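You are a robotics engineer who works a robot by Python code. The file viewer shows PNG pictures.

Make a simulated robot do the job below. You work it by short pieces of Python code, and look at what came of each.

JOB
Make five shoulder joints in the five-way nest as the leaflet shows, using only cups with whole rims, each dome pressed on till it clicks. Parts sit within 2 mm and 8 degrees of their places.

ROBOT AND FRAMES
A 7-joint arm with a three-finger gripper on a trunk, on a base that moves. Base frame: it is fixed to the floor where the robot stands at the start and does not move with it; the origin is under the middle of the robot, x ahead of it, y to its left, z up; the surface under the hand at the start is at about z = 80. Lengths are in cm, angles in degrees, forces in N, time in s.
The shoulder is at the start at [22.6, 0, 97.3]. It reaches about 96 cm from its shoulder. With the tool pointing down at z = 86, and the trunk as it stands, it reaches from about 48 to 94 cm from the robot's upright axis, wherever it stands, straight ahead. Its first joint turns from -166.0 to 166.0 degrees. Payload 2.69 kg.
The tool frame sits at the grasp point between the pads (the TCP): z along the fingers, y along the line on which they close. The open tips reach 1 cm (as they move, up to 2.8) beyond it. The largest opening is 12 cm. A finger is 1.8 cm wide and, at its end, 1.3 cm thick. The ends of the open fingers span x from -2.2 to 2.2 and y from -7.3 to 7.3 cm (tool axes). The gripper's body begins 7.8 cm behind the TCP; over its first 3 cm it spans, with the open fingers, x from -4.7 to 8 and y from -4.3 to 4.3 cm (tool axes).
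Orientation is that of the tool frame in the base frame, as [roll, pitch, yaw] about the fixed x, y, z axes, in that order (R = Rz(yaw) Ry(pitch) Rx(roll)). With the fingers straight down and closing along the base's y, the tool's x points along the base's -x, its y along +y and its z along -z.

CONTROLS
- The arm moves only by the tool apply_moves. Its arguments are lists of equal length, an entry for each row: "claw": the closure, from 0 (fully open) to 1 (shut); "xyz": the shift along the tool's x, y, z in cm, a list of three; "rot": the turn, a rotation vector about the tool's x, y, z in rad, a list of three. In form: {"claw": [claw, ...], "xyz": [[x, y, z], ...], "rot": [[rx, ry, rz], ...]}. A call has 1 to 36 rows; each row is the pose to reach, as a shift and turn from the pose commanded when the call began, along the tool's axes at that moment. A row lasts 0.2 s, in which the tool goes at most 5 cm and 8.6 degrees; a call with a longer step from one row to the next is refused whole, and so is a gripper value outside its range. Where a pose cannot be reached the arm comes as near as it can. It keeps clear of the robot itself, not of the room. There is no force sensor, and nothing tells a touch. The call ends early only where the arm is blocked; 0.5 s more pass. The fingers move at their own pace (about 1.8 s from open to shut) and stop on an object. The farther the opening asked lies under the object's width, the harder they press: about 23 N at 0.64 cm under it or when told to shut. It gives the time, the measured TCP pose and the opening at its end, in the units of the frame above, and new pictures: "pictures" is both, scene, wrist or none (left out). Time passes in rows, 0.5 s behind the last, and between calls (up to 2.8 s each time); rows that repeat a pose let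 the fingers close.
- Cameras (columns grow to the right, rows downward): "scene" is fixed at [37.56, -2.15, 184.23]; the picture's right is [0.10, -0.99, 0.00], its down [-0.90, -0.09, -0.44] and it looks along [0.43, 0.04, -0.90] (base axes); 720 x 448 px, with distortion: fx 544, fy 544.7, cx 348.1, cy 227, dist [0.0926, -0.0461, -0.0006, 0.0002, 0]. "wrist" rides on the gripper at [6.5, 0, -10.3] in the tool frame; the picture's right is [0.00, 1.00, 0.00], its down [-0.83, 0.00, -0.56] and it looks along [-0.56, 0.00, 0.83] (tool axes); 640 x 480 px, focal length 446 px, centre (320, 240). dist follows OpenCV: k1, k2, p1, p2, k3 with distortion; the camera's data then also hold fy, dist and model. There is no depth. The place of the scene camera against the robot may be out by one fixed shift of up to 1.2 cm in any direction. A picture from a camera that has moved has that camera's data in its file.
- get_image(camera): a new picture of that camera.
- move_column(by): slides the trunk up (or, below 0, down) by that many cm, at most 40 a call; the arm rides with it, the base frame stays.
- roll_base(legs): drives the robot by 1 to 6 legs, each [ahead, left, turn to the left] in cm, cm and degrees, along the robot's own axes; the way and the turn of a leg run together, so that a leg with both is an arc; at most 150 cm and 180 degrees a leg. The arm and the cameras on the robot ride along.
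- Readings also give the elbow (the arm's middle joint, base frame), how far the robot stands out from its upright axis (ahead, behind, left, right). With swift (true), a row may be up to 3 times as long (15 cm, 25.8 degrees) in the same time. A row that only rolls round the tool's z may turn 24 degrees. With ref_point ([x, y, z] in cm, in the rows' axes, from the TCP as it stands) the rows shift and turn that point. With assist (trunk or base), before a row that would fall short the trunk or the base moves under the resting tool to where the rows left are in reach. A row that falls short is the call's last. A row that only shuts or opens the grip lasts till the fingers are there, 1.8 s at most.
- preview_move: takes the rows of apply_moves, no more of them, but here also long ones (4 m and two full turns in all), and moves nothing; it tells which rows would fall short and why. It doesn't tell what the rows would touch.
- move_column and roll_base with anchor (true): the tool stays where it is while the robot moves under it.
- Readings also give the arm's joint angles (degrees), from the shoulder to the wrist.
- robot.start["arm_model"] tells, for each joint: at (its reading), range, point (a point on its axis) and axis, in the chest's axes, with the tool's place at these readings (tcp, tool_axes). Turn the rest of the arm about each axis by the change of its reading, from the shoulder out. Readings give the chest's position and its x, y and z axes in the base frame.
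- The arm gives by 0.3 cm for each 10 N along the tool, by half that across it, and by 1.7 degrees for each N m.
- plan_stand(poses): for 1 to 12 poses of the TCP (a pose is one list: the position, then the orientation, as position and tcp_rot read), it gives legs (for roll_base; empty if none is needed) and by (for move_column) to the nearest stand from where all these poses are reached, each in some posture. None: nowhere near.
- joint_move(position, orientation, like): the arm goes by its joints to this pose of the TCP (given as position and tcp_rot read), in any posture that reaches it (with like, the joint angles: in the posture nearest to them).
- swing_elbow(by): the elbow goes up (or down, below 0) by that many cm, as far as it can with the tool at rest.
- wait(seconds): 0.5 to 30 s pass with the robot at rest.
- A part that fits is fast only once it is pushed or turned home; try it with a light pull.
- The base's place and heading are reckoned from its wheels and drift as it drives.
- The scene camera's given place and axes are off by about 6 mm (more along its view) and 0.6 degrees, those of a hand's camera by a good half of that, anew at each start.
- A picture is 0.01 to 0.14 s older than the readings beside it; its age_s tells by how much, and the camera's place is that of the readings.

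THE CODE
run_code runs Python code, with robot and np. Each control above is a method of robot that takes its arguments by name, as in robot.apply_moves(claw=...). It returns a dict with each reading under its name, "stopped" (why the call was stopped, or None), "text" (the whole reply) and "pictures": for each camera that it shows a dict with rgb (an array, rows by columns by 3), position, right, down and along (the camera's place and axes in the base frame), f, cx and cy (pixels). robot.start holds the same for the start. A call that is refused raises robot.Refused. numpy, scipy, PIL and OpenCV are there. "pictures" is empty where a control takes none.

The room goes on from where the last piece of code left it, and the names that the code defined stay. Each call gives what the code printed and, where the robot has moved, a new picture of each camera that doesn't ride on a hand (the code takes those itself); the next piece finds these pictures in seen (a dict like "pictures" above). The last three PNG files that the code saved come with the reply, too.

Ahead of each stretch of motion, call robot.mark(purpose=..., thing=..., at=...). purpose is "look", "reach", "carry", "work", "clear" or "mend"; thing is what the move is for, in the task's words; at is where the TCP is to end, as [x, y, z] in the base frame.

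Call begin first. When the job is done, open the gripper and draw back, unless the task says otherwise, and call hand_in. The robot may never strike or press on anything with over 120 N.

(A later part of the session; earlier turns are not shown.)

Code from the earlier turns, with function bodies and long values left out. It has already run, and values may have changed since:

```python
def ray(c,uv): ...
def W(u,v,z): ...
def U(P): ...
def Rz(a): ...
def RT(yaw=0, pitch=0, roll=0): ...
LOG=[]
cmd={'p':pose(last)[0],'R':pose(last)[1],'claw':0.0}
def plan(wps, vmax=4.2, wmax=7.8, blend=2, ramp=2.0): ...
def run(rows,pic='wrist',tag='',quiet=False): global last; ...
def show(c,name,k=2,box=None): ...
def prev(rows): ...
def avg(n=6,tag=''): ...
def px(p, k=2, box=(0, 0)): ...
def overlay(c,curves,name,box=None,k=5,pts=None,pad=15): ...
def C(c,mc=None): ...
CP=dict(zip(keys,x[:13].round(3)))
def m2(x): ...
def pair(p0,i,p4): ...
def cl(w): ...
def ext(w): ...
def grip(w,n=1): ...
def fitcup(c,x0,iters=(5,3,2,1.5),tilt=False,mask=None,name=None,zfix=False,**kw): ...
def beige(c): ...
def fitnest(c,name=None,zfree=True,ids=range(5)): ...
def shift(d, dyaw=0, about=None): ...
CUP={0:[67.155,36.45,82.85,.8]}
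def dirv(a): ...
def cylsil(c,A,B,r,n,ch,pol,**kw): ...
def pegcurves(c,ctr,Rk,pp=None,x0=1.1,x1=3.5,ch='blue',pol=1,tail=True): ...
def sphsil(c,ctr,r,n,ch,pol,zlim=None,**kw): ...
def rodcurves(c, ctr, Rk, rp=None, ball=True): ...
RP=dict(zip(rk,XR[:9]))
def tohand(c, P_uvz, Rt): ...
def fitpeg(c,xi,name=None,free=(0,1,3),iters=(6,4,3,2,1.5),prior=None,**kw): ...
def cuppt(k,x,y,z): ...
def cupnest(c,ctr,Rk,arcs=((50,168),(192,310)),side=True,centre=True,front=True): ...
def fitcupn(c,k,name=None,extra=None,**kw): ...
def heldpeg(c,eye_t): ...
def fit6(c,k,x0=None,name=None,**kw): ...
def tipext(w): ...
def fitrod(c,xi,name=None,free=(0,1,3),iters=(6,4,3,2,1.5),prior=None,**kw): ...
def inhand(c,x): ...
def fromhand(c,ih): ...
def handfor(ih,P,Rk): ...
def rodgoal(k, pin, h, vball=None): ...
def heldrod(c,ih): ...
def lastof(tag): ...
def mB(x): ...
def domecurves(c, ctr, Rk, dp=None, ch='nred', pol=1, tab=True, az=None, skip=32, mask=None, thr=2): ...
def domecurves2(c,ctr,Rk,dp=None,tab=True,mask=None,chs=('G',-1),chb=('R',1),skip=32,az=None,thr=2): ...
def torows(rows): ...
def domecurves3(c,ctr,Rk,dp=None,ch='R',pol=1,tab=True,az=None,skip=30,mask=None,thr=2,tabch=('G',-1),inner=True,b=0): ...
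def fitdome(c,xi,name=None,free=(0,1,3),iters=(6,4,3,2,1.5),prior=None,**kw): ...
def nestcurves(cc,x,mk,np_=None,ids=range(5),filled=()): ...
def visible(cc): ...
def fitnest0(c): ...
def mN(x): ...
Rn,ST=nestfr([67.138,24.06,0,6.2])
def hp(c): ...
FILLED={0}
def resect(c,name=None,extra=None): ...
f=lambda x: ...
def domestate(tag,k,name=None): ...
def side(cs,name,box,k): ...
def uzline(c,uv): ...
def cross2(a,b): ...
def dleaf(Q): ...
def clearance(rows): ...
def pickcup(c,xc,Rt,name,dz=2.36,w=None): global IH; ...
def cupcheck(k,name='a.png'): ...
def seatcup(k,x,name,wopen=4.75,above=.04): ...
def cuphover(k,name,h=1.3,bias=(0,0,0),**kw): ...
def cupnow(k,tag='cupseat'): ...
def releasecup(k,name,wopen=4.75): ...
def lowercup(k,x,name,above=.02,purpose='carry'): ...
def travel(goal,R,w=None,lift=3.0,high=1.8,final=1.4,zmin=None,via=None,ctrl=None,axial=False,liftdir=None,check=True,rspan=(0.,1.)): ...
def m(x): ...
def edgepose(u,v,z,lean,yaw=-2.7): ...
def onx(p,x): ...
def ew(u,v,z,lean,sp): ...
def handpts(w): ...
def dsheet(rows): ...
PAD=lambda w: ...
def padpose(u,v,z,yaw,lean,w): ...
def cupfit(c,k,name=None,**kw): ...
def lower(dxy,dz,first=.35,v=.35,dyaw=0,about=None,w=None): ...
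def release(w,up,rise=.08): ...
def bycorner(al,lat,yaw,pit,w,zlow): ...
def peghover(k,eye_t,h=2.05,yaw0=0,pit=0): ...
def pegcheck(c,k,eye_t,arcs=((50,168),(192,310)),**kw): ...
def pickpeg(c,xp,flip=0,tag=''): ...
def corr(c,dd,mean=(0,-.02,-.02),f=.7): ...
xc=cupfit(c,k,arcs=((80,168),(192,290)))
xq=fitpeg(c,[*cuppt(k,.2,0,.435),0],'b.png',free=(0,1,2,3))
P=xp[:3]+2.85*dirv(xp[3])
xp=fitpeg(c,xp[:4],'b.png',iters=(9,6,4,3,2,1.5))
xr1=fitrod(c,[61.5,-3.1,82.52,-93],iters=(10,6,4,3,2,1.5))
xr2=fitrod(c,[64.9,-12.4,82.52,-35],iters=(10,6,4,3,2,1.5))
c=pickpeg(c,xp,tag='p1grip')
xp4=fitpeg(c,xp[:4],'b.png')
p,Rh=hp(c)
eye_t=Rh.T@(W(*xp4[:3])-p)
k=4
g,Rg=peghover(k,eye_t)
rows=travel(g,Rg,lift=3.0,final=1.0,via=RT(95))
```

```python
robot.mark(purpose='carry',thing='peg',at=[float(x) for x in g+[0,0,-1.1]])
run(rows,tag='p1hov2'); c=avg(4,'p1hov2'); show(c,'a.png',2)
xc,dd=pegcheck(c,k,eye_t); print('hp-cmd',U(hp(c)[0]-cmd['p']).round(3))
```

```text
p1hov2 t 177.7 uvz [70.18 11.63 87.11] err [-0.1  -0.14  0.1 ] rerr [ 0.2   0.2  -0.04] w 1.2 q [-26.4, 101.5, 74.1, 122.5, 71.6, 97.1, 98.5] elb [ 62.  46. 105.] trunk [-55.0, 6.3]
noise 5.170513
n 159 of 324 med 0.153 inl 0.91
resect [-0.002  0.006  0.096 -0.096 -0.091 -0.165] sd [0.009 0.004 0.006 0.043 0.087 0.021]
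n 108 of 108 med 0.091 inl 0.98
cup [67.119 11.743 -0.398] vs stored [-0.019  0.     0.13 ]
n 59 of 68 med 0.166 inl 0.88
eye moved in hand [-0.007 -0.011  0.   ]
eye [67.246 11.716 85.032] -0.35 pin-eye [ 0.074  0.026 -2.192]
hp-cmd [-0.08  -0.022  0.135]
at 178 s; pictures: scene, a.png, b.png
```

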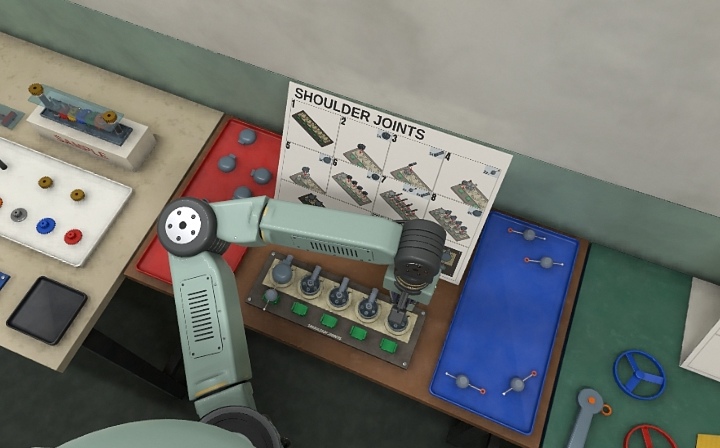

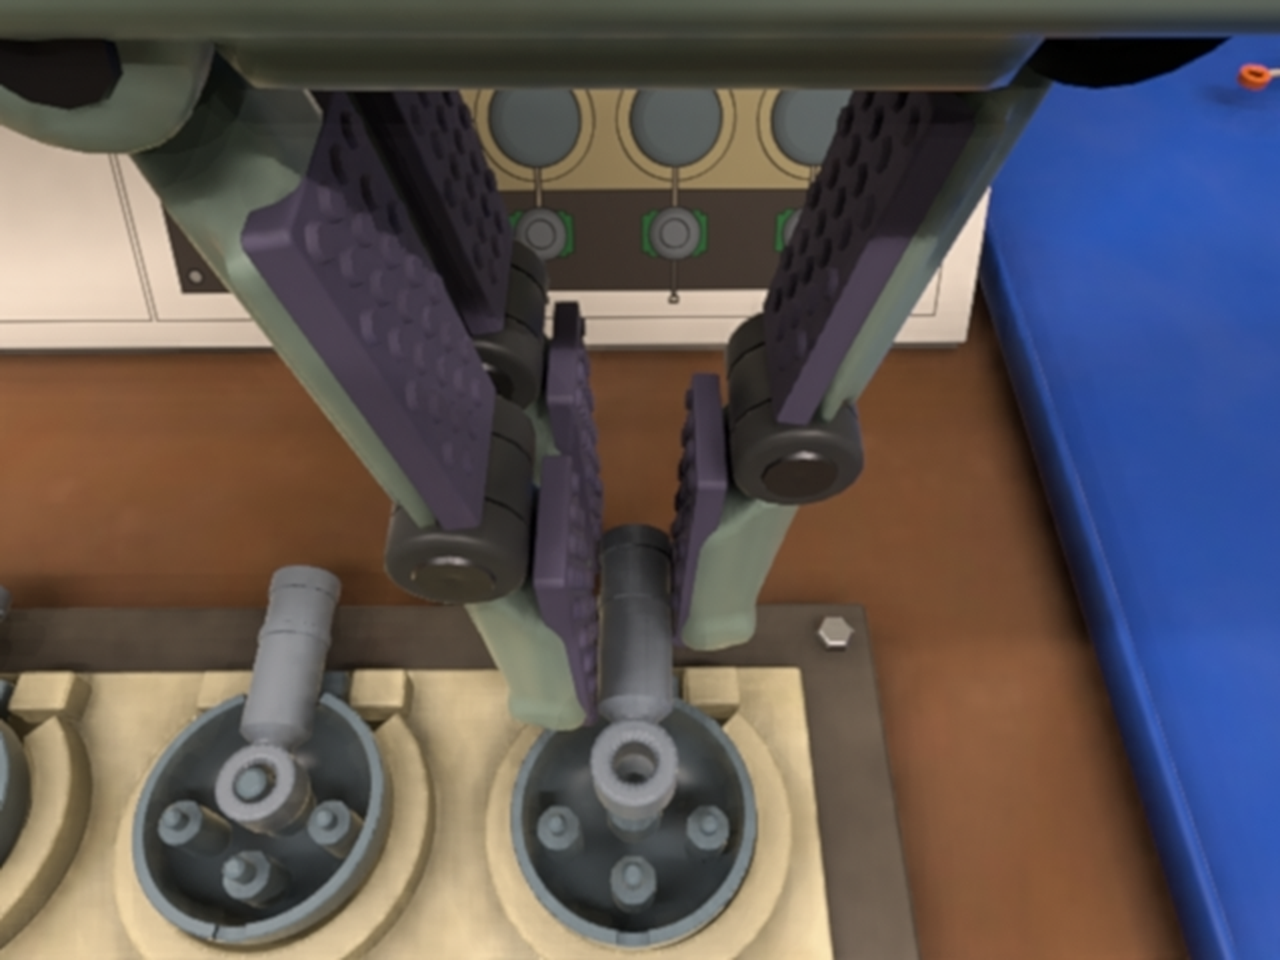

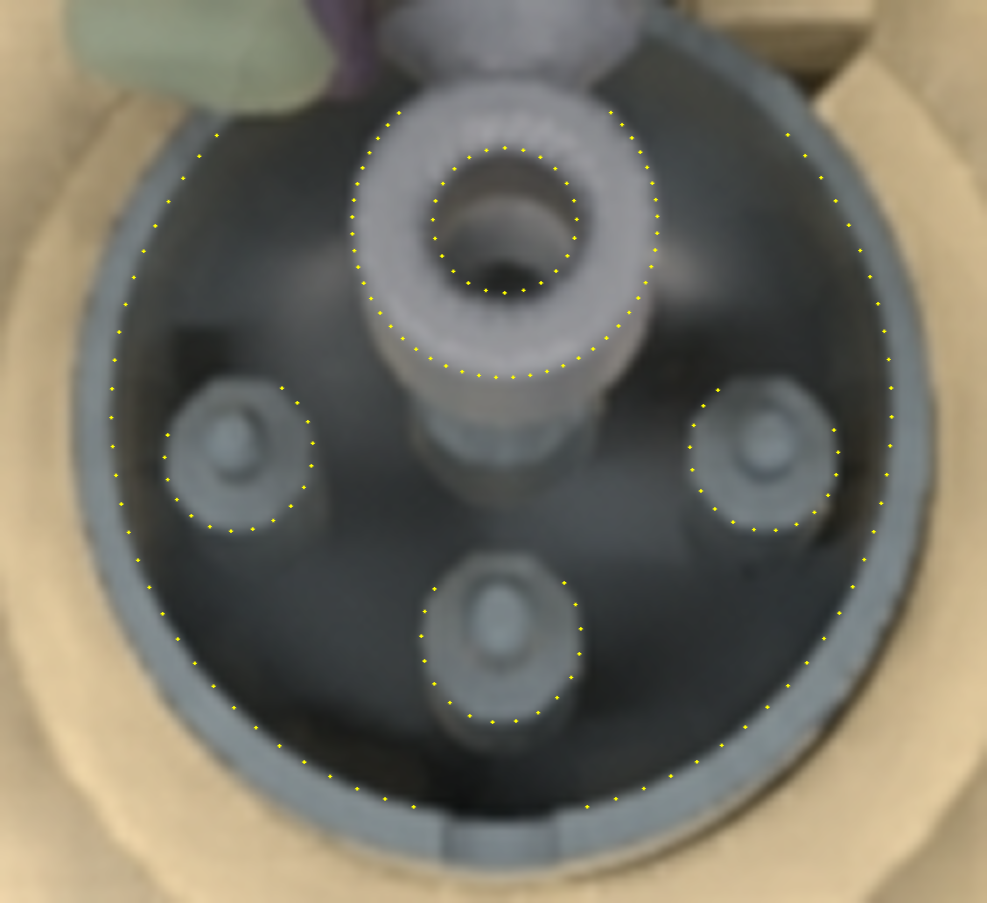

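```python
CUP[k]=list(xc)
de=corr(c,dd,f=.4); rows=lower(de[:2],de[2]+.94)
run(rows,tag='p1set'); c=avg(4,'p1set'); show(c,'a.png',2)
xc,dd=pegcheck(c,k,eye_t,arcs=((80,168),(192,290))); print('hp-cmd',U(hp(c)[0]-cmd['p']).round(3))
```

```text
p1set t 178.9 uvz [70.33 11.75 85.97] err [ 0.01 -0.05  0.15] rerr [0.3  0.1  0.06] w 1.2 q [-26.6, 100.7, 75.6, 123.1, 73.1, 96.2, 98.4] elb [ 62.  46. 105.] trunk [-55.0, 6.3]
noise 1.7535951
n 127 of 224 med 0.156 inl 0.91
resect [-0.058  0.03   0.055 -0.084 -0.228 -0.007] sd [0.008 0.004 0.006 0.048 0.091 0.022]
n 108 of 108 med 0.121 inl 0.99
cup [67.114 11.744 -0.317] vs stored [-0.005  0.     0.081]
n 59 of 68 med 0.164 inl 0.88
eye moved in hand [-0.005 -0.012  0.   ]
eye [67.319 11.766 83.779] -0.28 pin-eye [-0.004 -0.024 -0.939]
hp-cmd [-0.06   0.006  0.084]
at 179 s; pictures: scene, a.png, b.png
```

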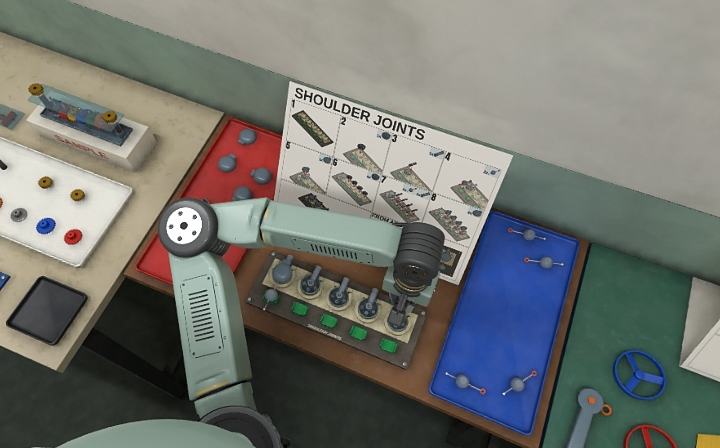

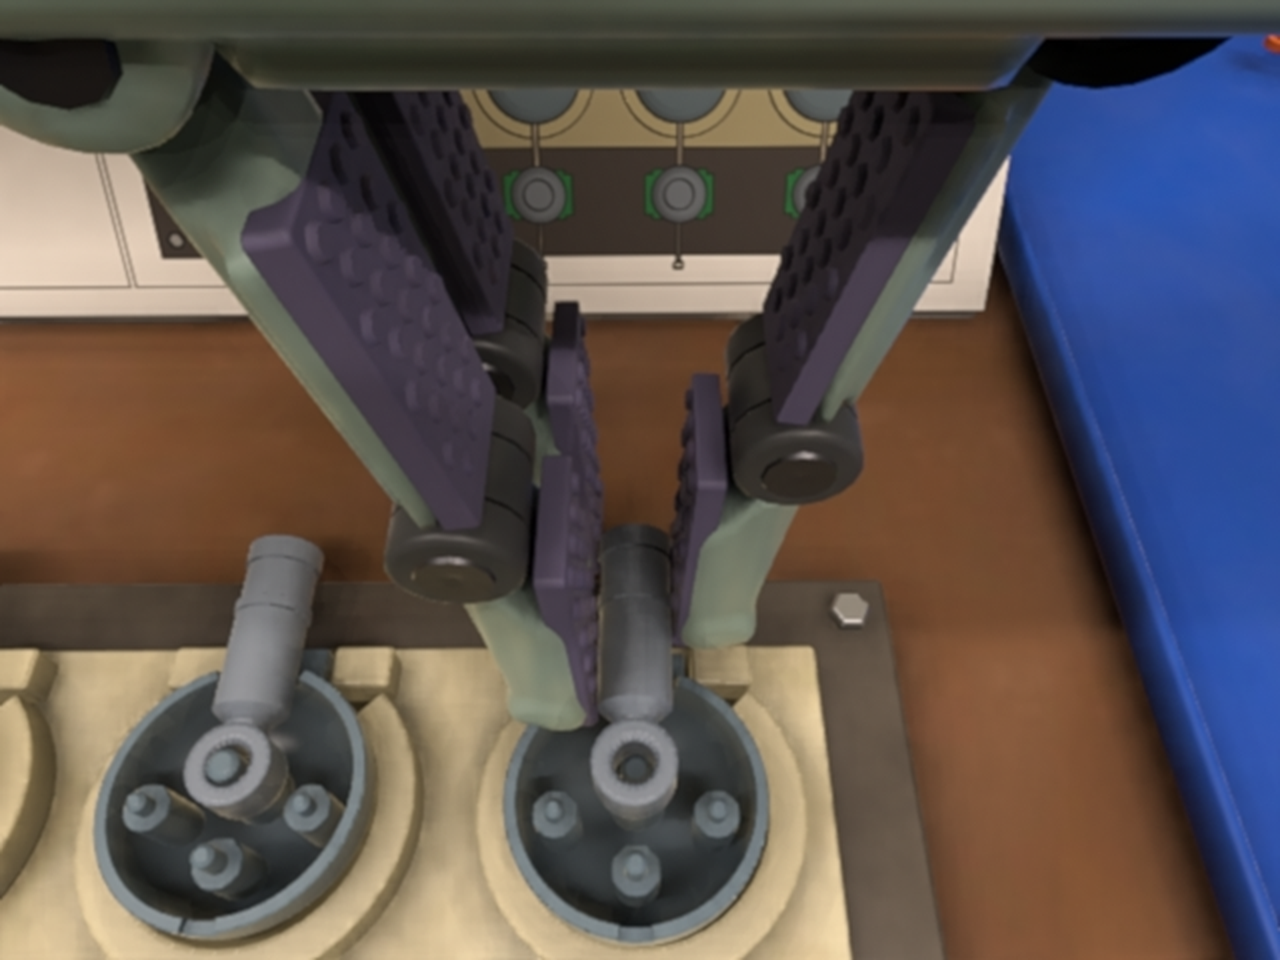

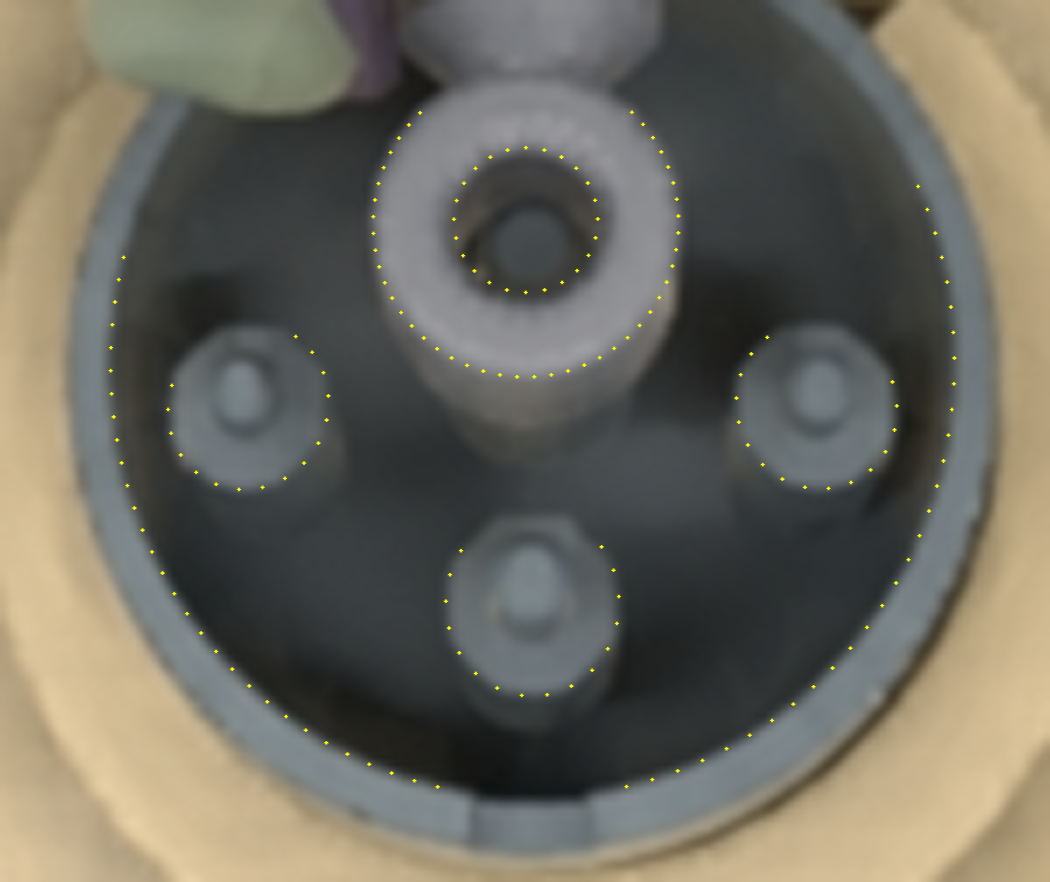

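```python
rows=release(1.7,2.2,rise=.02)
robot.mark(purpose='clear',thing='peg',at=[float(x) for x in rows[-1][0]])
run(rows,tag='p1rel'); c=avg(4,'p1rel'); show(c,'a.png',2)
resect(c); xc=cupfit(c,k,arcs=((80,168),(192,290))); CUP[k]=list(xc)
xq=fitpeg(c,[*cuppt(k,.2,0,.435),0],'b.png',free=(0,1,2,3)); print(xq-np.r_[cuppt(k,.2,0,0),0,0,0])
xr=xr2.copy(); g=W(xr[0],xr[1],86.6); Rg=RT(xr[3])
rows=travel(g,Rg,w=3.3,lift=.4,check=False,final=1.2,zmin=88.6); print(dsheet(rows)); print([U(r[0]).round(1).tolist() for r in rows]); print(prev(rows+[(g-[0,0,2.7],Rg,cl(3.3))]))
print(RP)
```

```text
p1rel t 180.5 uvz [70.32 11.72 88.11] err [-0.01 -0.07  0.07] rerr [ 0.1  -0.    0.06] w 1.73 q [-26.4, 102.1, 73.1, 121.7, 70.7, 97.7, 98.9] elb [ 62.  46. 106.] trunk [-55.0, 6.3]
noise 5.437727
n 151 of 324 med 0.115 inl 0.93
resect [ 0.076 -0.017  0.059 -0.126 -0.032  0.038] sd [0.005 0.004 0.005 0.034 0.037 0.015]
n 108 of 108 med 0.073 inl 1.0
cup [67.132 11.743 -0.261] vs stored [ 0.013 -0.     0.138]
n 55 of 118 med 0.104 inl 0.85
[0.03047913 0.01162551 0.30443819 0.28675587 0.         0.        ]
10 every row is in reach {'leaf': (9.1, 0), 'wall': (23.6, 0), 'wrist-leaf': (17.9, 0), 'arm-leaf': (18.8, 6), 'low': (83.5, 9), 'reach': (50.1, 8)}
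[9.13, 9.84, 10.61, 11.21, 12.42, 14.79, 17.2, 18.31, 18.4, 18.3]
[[70.2, 11.2, 88.4], [69.7, 8.8, 89.1], [68.8, 4.9, 89.4], [67.9, 0.9, 89.4], [67.1, -3.0, 89.4], [66.2, -7.0, 89.4], [65.5, -10.2, 88.9], [65.1, -11.9, 87.8], [65.0, -12.3, 86.9], [65.0, -12.3, 86.6]]
every row is in reach
{'L': np.float64(3.892404282276458), 'ez': np.float64(-0.9640722134243628), 'ro': np.float64(0.46102507093226697), 'ri': np.float64(0.20992649073690395), 'tr': np.float64(0.6507885552460764), 'R': np.float64(1.2116532409239282), 'bz': np.float64(-1.0990493068595601), 'rz': np.float64(-1.0756474509086773), 'rr': np.float64(0.11328375954875936)}
at 181 s; pictures: scene, a.png, b.png
```

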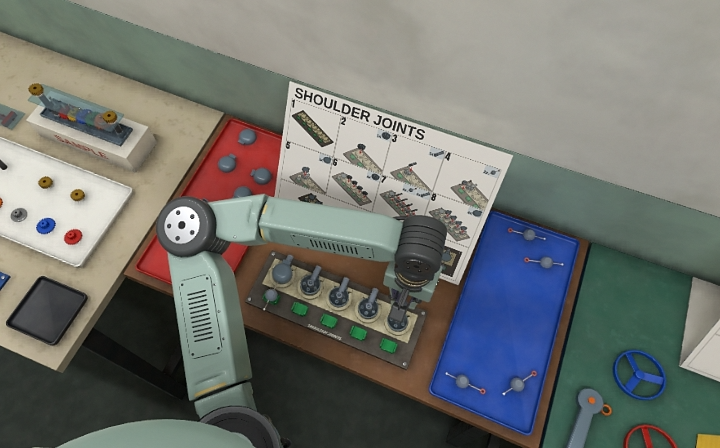

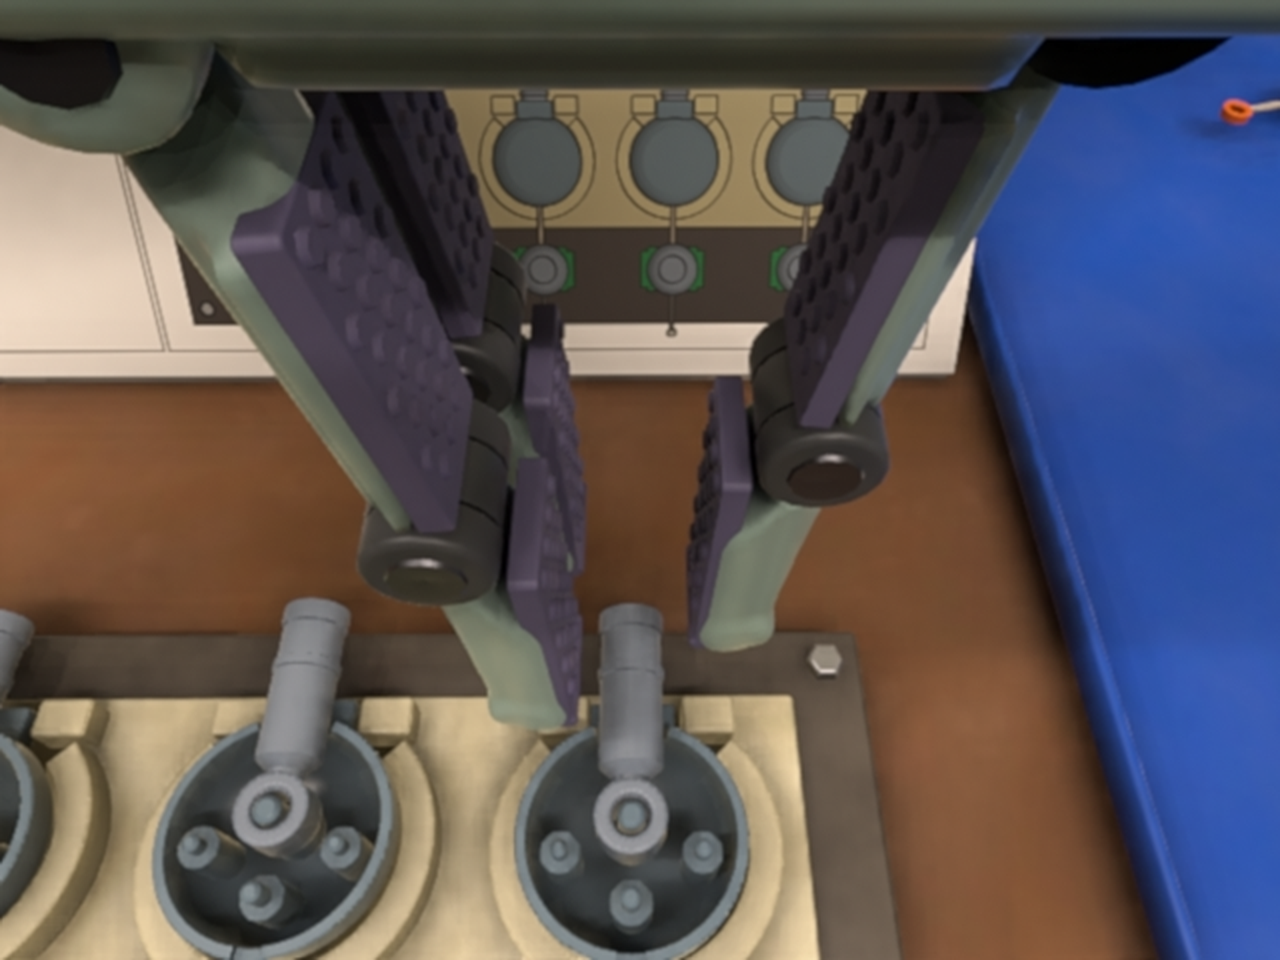

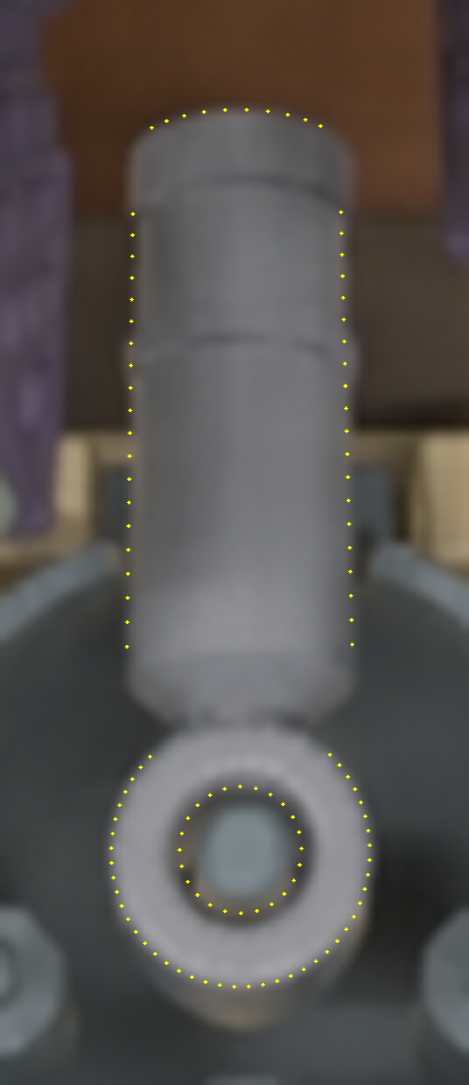

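```python
robot.mark(purpose='reach',thing='rod',at=[float(x) for x in g-[0,0,2.7]])
run(rows,tag='r2hov'); c=avg(4,'r2hov'); show(c,'a.png',2)
xr=fitrod(c,xr[:4],'b.png',iters=(9,6,4,3,2,1.5)); p,Rh=hp(c); print(xr.round(3),U(p).round(3),Rh.T@(W(*xr[:3])-p))
print([ (q['tag'],q['id']) for q in LOG if q['tag'].startswith('r')])
```

```text
r2hov t 182.9 uvz [ 64.96 -12.37  86.66] err [-0.05 -0.03  0.06] rerr [-0.04 -0.22  0.12] w 3.3 q [13.6, 103.4, 81.1, 103.8, 75.0, 95.2, 113.5] elb [ 69.  23. 106.] trunk [-55.0, 6.3]
noise 4.0020165
n 150 of 152 med 0.149 inl 0.95
[ 64.844 -12.482  82.52  -35.763   0.      0.   ] [ 64.996 -12.382  86.631] [ 0.07516375 -0.1773133   4.11099498]
[('r3hover', 28), ('r3down', 29), ('r3held', 30), ('rodover', 31), ('rodover', 32), ('rodon', 33), ('rodrel', 34), ('r2hov', 121), ('r2hov', 122)]
at 183 s; pictures: scene, a.png, b.png
```

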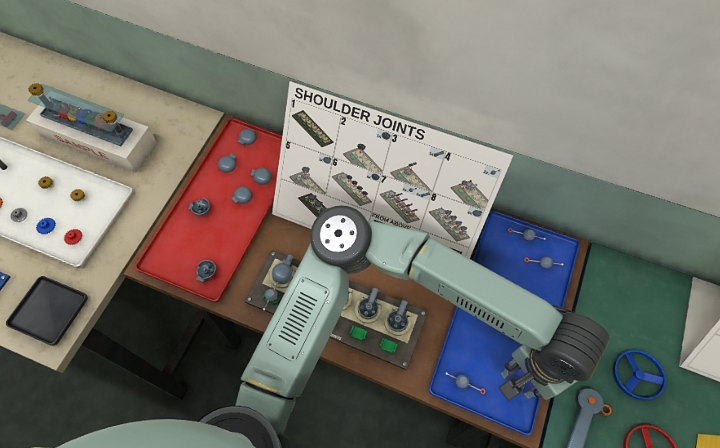

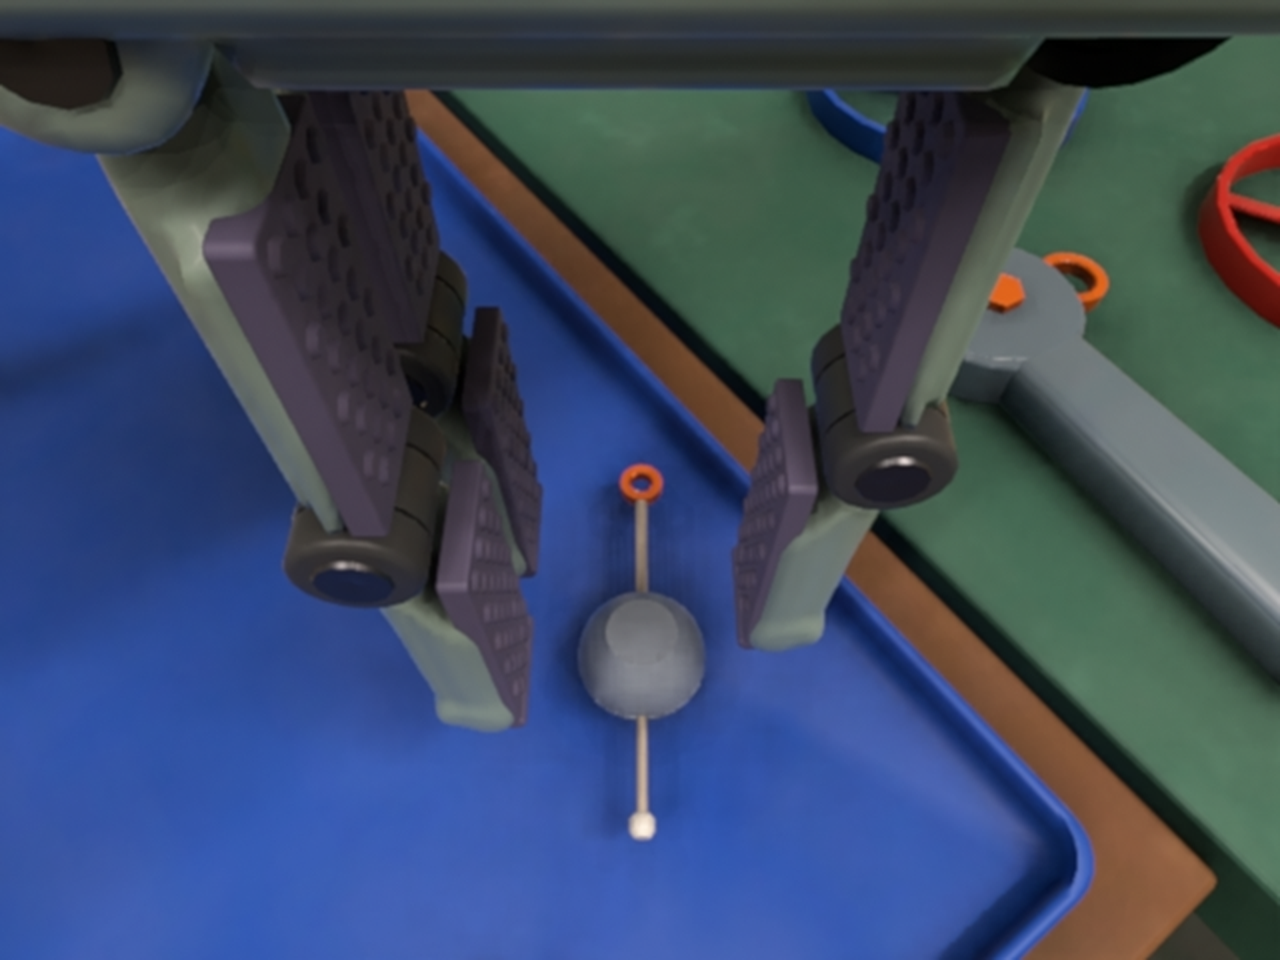

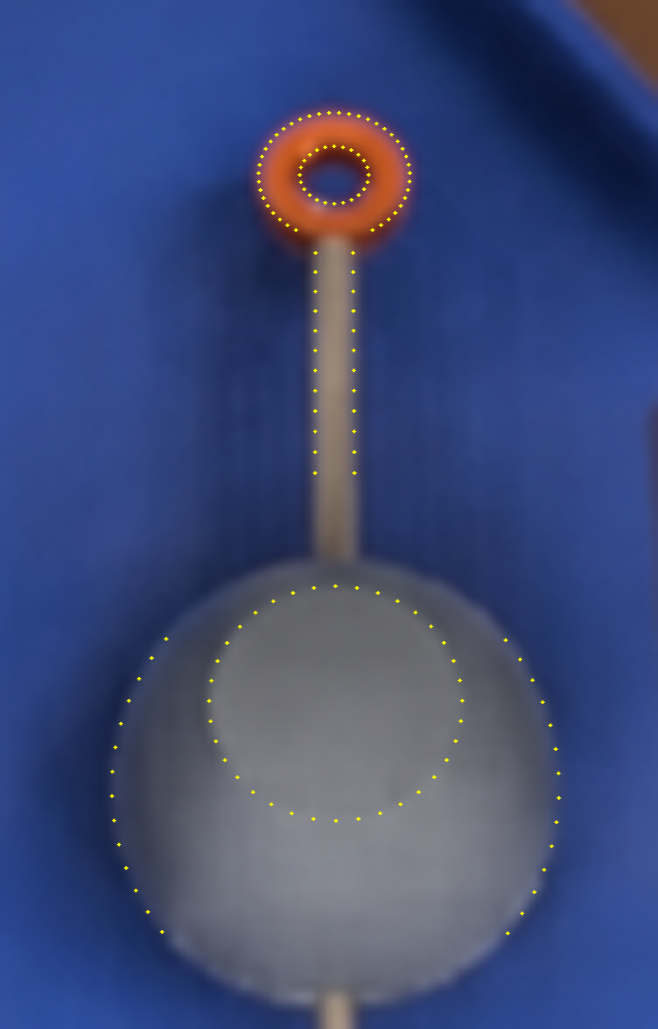

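```python
cc=C(c)
def onz(cc,pix,z):
    d=ray(cc,px(pix))[0]; o=cc['position']; return U(o+d*(z-o[2])/d[2])
print([onz(cc,q,81.15).round(2) for q in ((700,430),(900,650),(1060,820))])
q=lastof('r3held'); print(U(hp(q)[0]),q['width']); q2=lastof('rodon'); q3=lastof('rodrel'); side([q,q2,q3],'c.png',(220,150,420,450),2.5)
```

```text
[array([ 68.58, -16.83,  81.15]), array([ 62.09, -16.69,  81.15]), array([ 58.2 , -16.68,  81.15])]
[73.87836332 -9.16358825 83.87313869] 2.33
at 183 s; pictures: c.png
```

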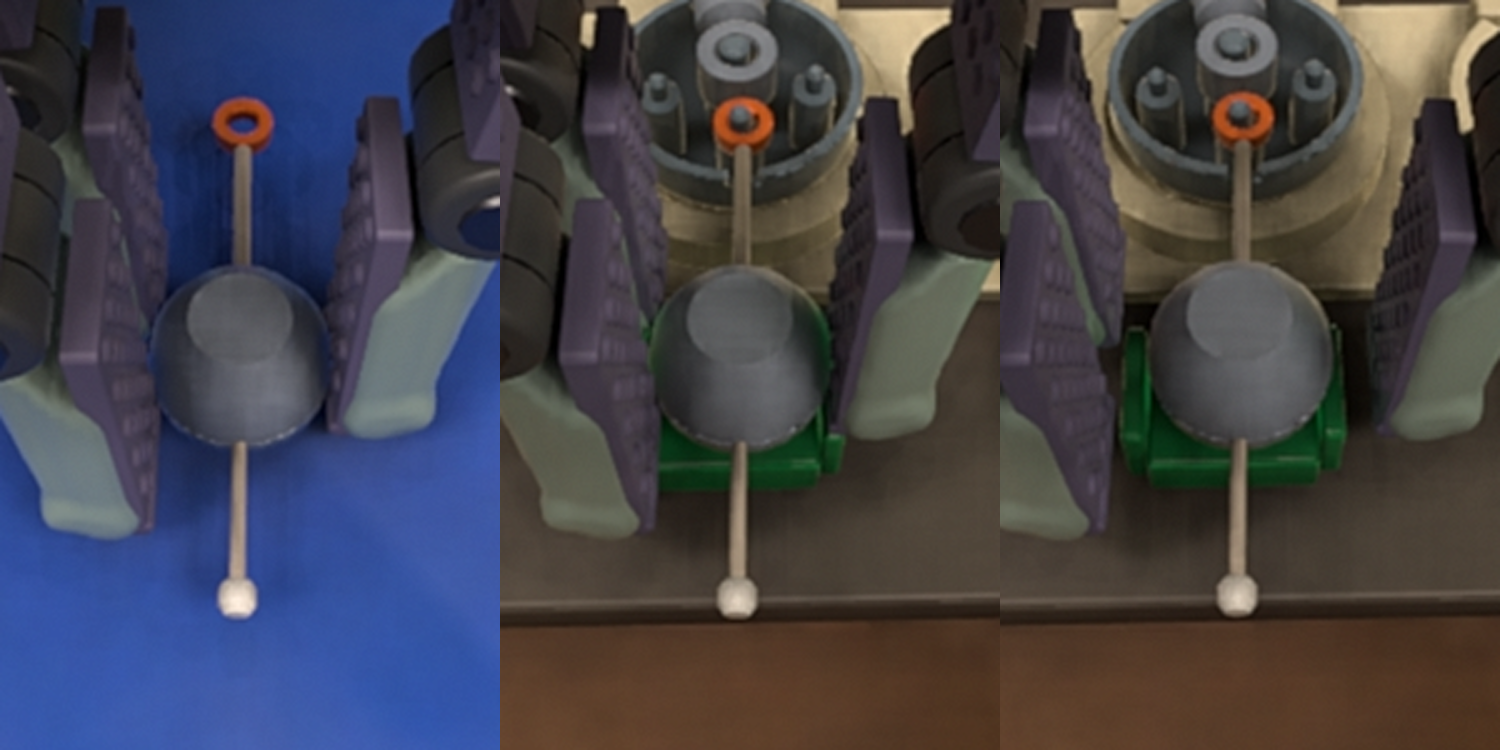

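```python
def pickrod(c,xr,flip=0,tag='',Rt=None,h=1.37):
    Rt=RT(xr[3]+flip) if Rt is None else Rt
    P=xr[:3]+[0,0,-1.1]+U(Rt@[0,.05,-(h+1.1)])
    pg,Rg=tohand(c,P,Rt); ax=-Rg[:,2]
    rows=plan([(pg+ax*1.3,Rg,None,1.3),(pg,Rg,None,.7)],blend=1)
    rows+=[(pg,Rg,cmd['claw']),(pg,Rg,cl(1.6)),(pg,Rg,cl(1.6))]
    run(rows,tag=tag); return avg(4,tag)
c=pickrod(c,xr,tag='r2grip'); show(c,'a.png',2)
xh=fitrod(c,xr[:4],'b.png',ball=False); IH=inhand(c,xh); print(xh.round(3),U(hp(c)[0]).round(3),IH[0].round(3))
x6=fitrod(c,xh[:4],free=(0,1,3,4,5),ball=False); print('free tilt',x6.round(2))
k=4
def rodhover(k,IH,h=1.2):
    P,yw=rodgoal(k,cuppt(k,CP['fx'],0,0),h); return handfor(IH,P,Rz(yw))
g,Rg=rodhover(k,IH)
rows=travel(g,Rg,lift=2.5,final=1.0); print([U(r[0]).round(1).tolist() for r in rows])
```

```text
r2grip t 185.1 uvz [ 64.79 -12.38  83.96] err [-0.1   0.02  0.1 ] rerr [-0.18  0.08 -0.2 ] w 2.31 q [13.4, 101.1, 83.4, 105.1, 77.2, 93.1, 113.6] elb [ 69.  23. 105.] trunk [-55.0, 6.3]
noise 1.3753247
n 123 of 124 med 0.271 inl 0.88
[ 64.926 -12.496  82.52  -36.15    0.      0.   ] [ 64.883 -12.425  83.933] [-0.077 -0.025  1.413]
n 124 of 124 med 0.185 inl 0.89
free tilt [ 64.91 -12.48  82.52 -36.03  -0.5   -0.61]
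11 every row is in reach {'leaf': (14.8, 5), 'wall': (29.3, 1), 'wrist-leaf': (23.8, 10), 'arm-leaf': (18.8, 2), 'low': (81.3, 0), 'reach': (49.6, 1)}
[[64.9, -12.4, 84.3], [64.9, -12.1, 85.6], [64.6, -10.3, 87.3], [64.2, -6.8, 88.2], [63.8, -2.8, 88.3], [63.3, 1.1, 88.3], [62.9, 5.1, 88.3], [62.5, 8.7, 88.1], [62.2, 11.0, 87.5], [62.1, 11.7, 86.7], [62.1, 11.7, 86.4]]
at 185 s; pictures: scene, a.png, b.png
```

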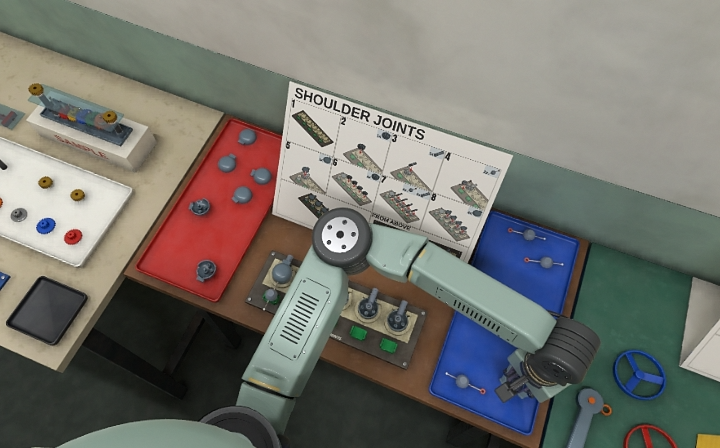

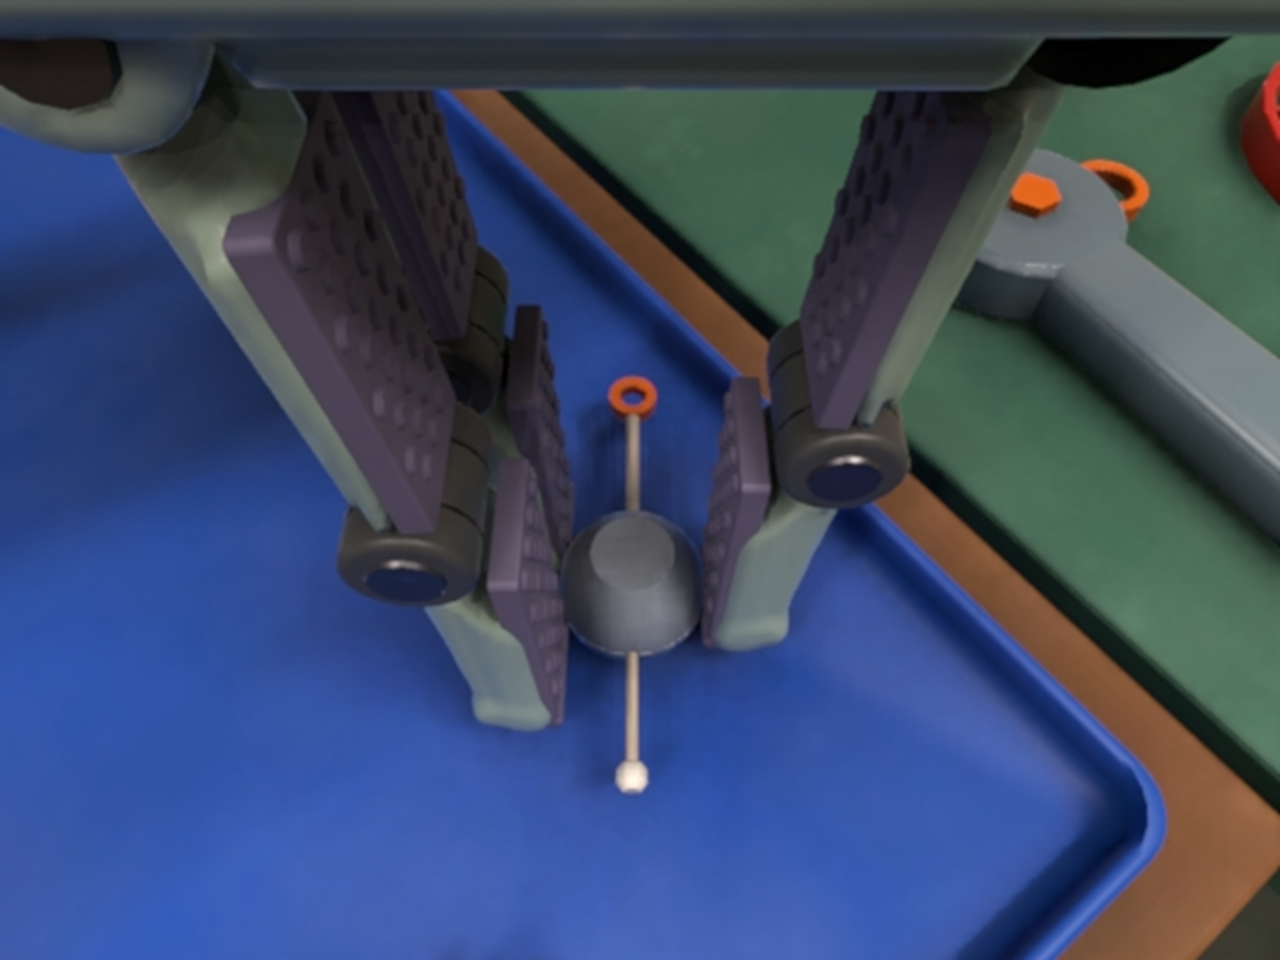

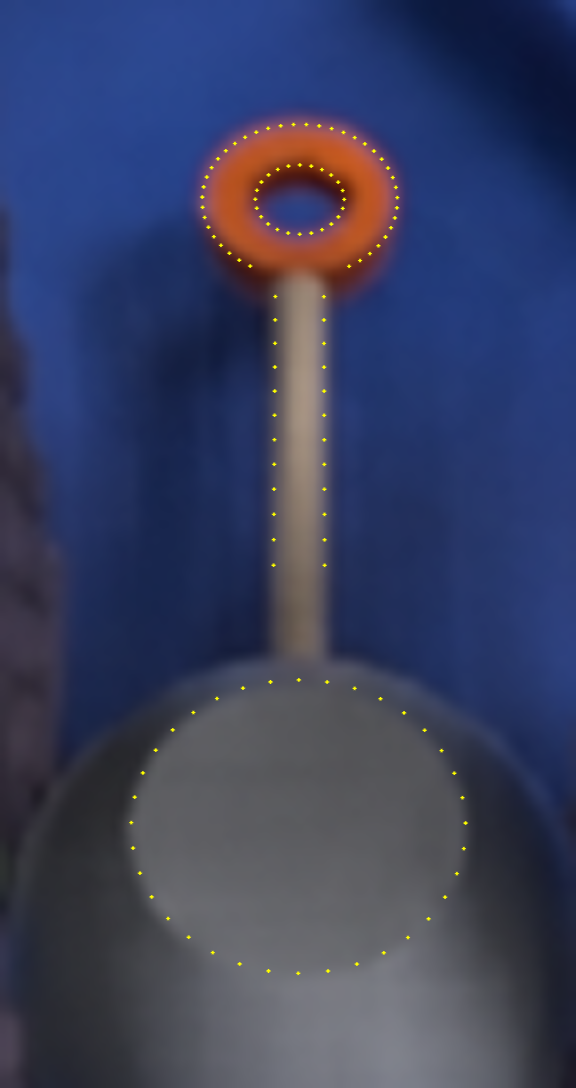

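```python
IH=inhand(c,x6)
robot.mark(purpose='carry',thing='rod',at=[float(x) for x in g+[0,0,-1.07]])
run(rows,tag='r2over'); c=avg(4,'r2over'); show(c,'a.png',2)
def rodcheck(c,k,IH,arcs=((28,75),(125,168),(192,235),(280,332)),**kw):
    resect(c); xc=cupfit(c,k,arcs=arcs,**kw); e,x=heldrod(c,IH); pin=xc[:3]+Rz(xc[3])@[CP['fx'],0,0]
    print('eye',e.round(3),'ball',x.round(2),'ball v off',round(x[1]-ST[k][1],3),'pin-eye',(pin-e).round(3),'hp-cmd',U(hp(c)[0]-cmd['p']).round(3)); overlay(c,cupfit.curves+heldrod.curves,'b.png'); return xc,pin-e,x
xc,dd,xb=rodcheck(c,k,IH,front=False)
```

```text
r2over t 187.7 uvz [62.1  11.64 86.51] err [-0.01 -0.07  0.09] rerr [-0.05  0.06 -0.06] w 2.31 q [-29.1, 101.3, 70.1, 136.0, 67.8, 94.9, 86.2] elb [ 61.  48. 106.] trunk [-55.0, 6.3]
noise 5.5947766
n 111 of 324 med 0.145 inl 0.92
resect [ 0.048 -0.015  0.165 -0.045  0.579 -0.03 ] sd [0.008 0.009 0.014 0.045 0.072 0.036]
n 131 of 152 med 0.184 inl 0.91
cup [67.187 11.699 -0.321] vs stored [ 0.055 -0.044 -0.06 ]
n 62 of 64 med 0.278 inl 0.69
n 34 of 36 med 0.206 inl 0.85
eye moved [-0.004 -0.002  0.   ] ball moved [ 0.004 -0.003  0.   ]
eye [66.09  11.705 84.198] ball [62.2  11.65 85.17  0.99  0.14 -0.66] ball v off -0.009 pin-eye [ 0.04  -0.    -1.358] hp-cmd [ 0.059 -0.038  0.169]
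at 188 s; pictures: scene, a.png, b.png
```

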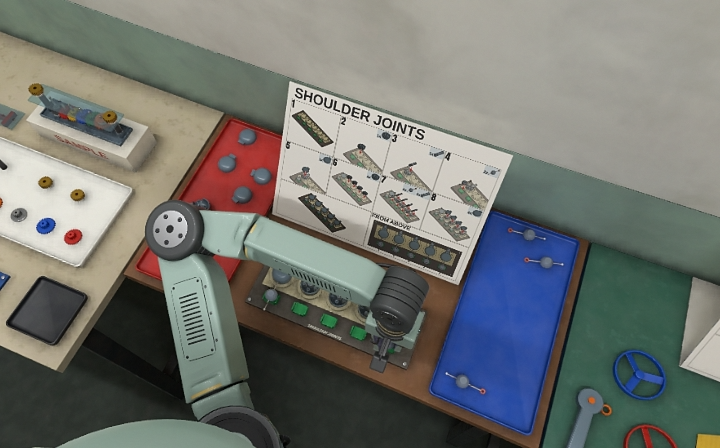

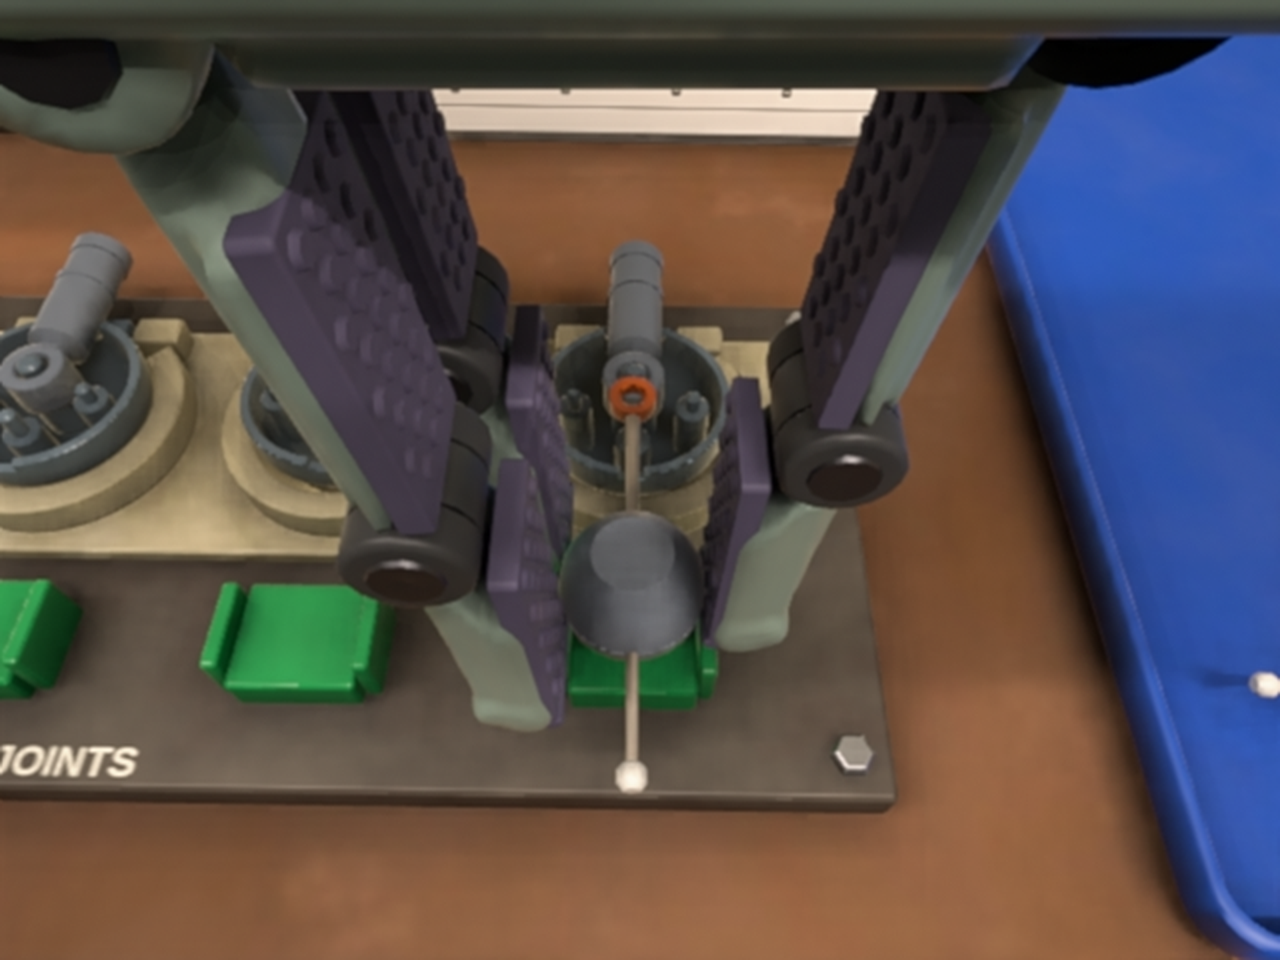

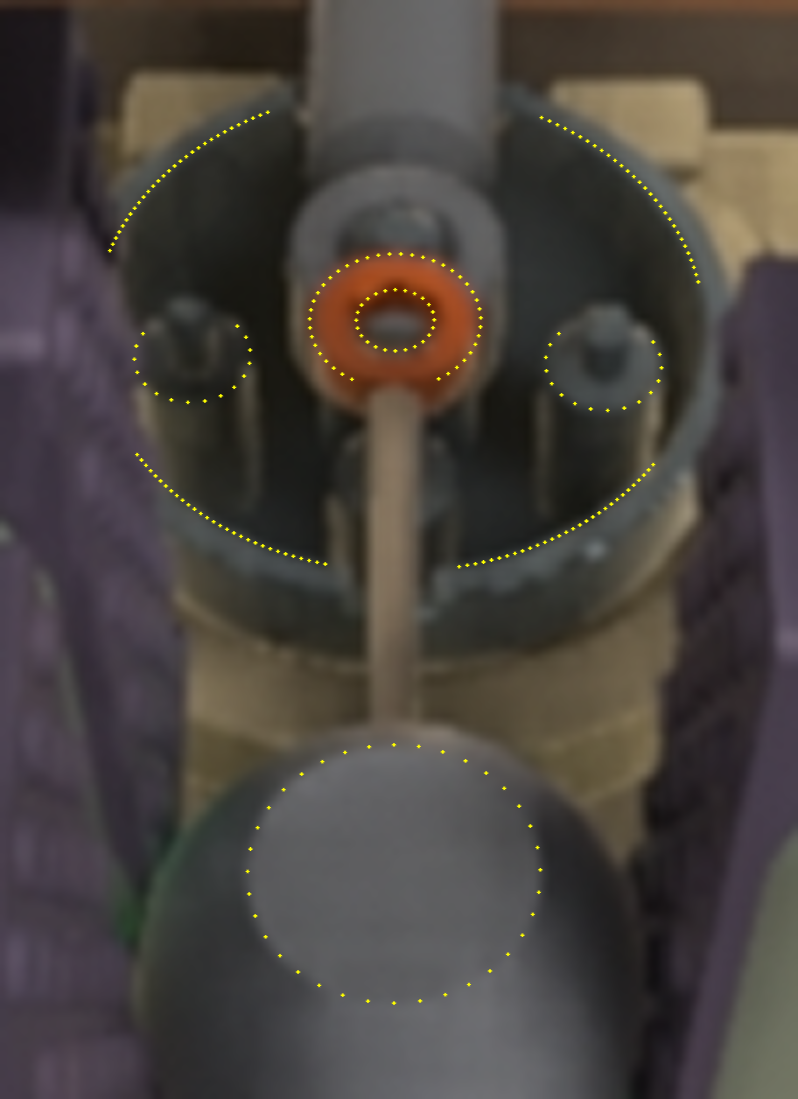

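```python
q=lastof('r3held'); xq=fitrod(q,[*U(hp(q)[0])[:2],82.52,np.degrees(np.arctan2(*U(hp(q)[1]@[-1,0,0])[[1,0]]))],ball=False); xq=fitrod(q,xq[:4],free=(0,1,3,4,5),ball=False); IHq=inhand(q,xq); print(xq.round(2),IHq[0].round(3))
F0=set(FILLED); FILLED.clear(); FILLED.add(0)
for i in (32,33):
    q=LOG[i]; resect(q); xcq=cupfit(q,0,arcs=((28,75),(125,168),(192,235),(280,332)),front=False); e_,x_=heldrod(q,IHq); print('pin-eye',(xcq[:3]+Rz(xcq[3])@[CP['fx'],0,0]-e_).round(3),'hp-cmd',U(hp(q)[0]-q['cmd'][0]).round(3),'cmd',U(q['cmd'][0]).round(3))
overlay(q,cupfit.curves+heldrod.curves,'b.png')
FILLED.update(F0)
resect(c,'c.png')
```

```text
n 123 of 124 med 0.235 inl 0.98
n 123 of 124 med 0.224 inl 0.98
[ 73.87  -9.18  82.52 -16.97   0.06   0.12] [ 0.005 -0.014  1.353]
n 228 of 444 med 0.12 inl 0.96
resect [-0.013  0.014 -0.012 -0.055  0.1   -0.03 ] sd [0.005 0.006 0.011 0.03  0.041 0.025]
n 131 of 152 med 0.314 inl 0.73
cup [67.15  36.366  3.171] vs stored [-0.05   0.006  0.551]
n 63 of 64 med 0.416 inl 0.92
n 36 of 36 med 0.217 inl 0.89
eye moved [ 0.    -0.004  0.   ] ball moved [ 0.01 -0.    0.  ]
pin-eye [ 0.164 -0.021 -1.193] hp-cmd [-0.044  0.042 -0.035] cmd [62.102 36.41  86.407]
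n 208 of 444 med 0.116 inl 0.98
resect [-0.01   0.009  0.053 -0.013  0.171  0.013] sd [0.005 0.005 0.009 0.026 0.036 0.022]
n 139 of 152 med 0.173 inl 0.94
cup [67.195 36.366  2.596] vs stored [-0.005  0.006 -0.024]
n 61 of 64 med 0.326 inl 0.82
n 35 of 36 med 0.184 inl 0.86
eye moved [0.004 0.001 0.   ] ball moved [ 0.005 -0.001  0.   ]
pin-eye [ 0.022  0.053 -0.22 ] hp-cmd [-0.027 -0.009  0.067] cmd [62.272 36.395 85.337]
n 111 of 324 med 0.145 inl 0.92
resect [ 0.048 -0.015  0.165 -0.045  0.579 -0.03 ] sd [0.008 0.009 0.014 0.045 0.072 0.036]
at 188 s; pictures: b.png, c.png
```

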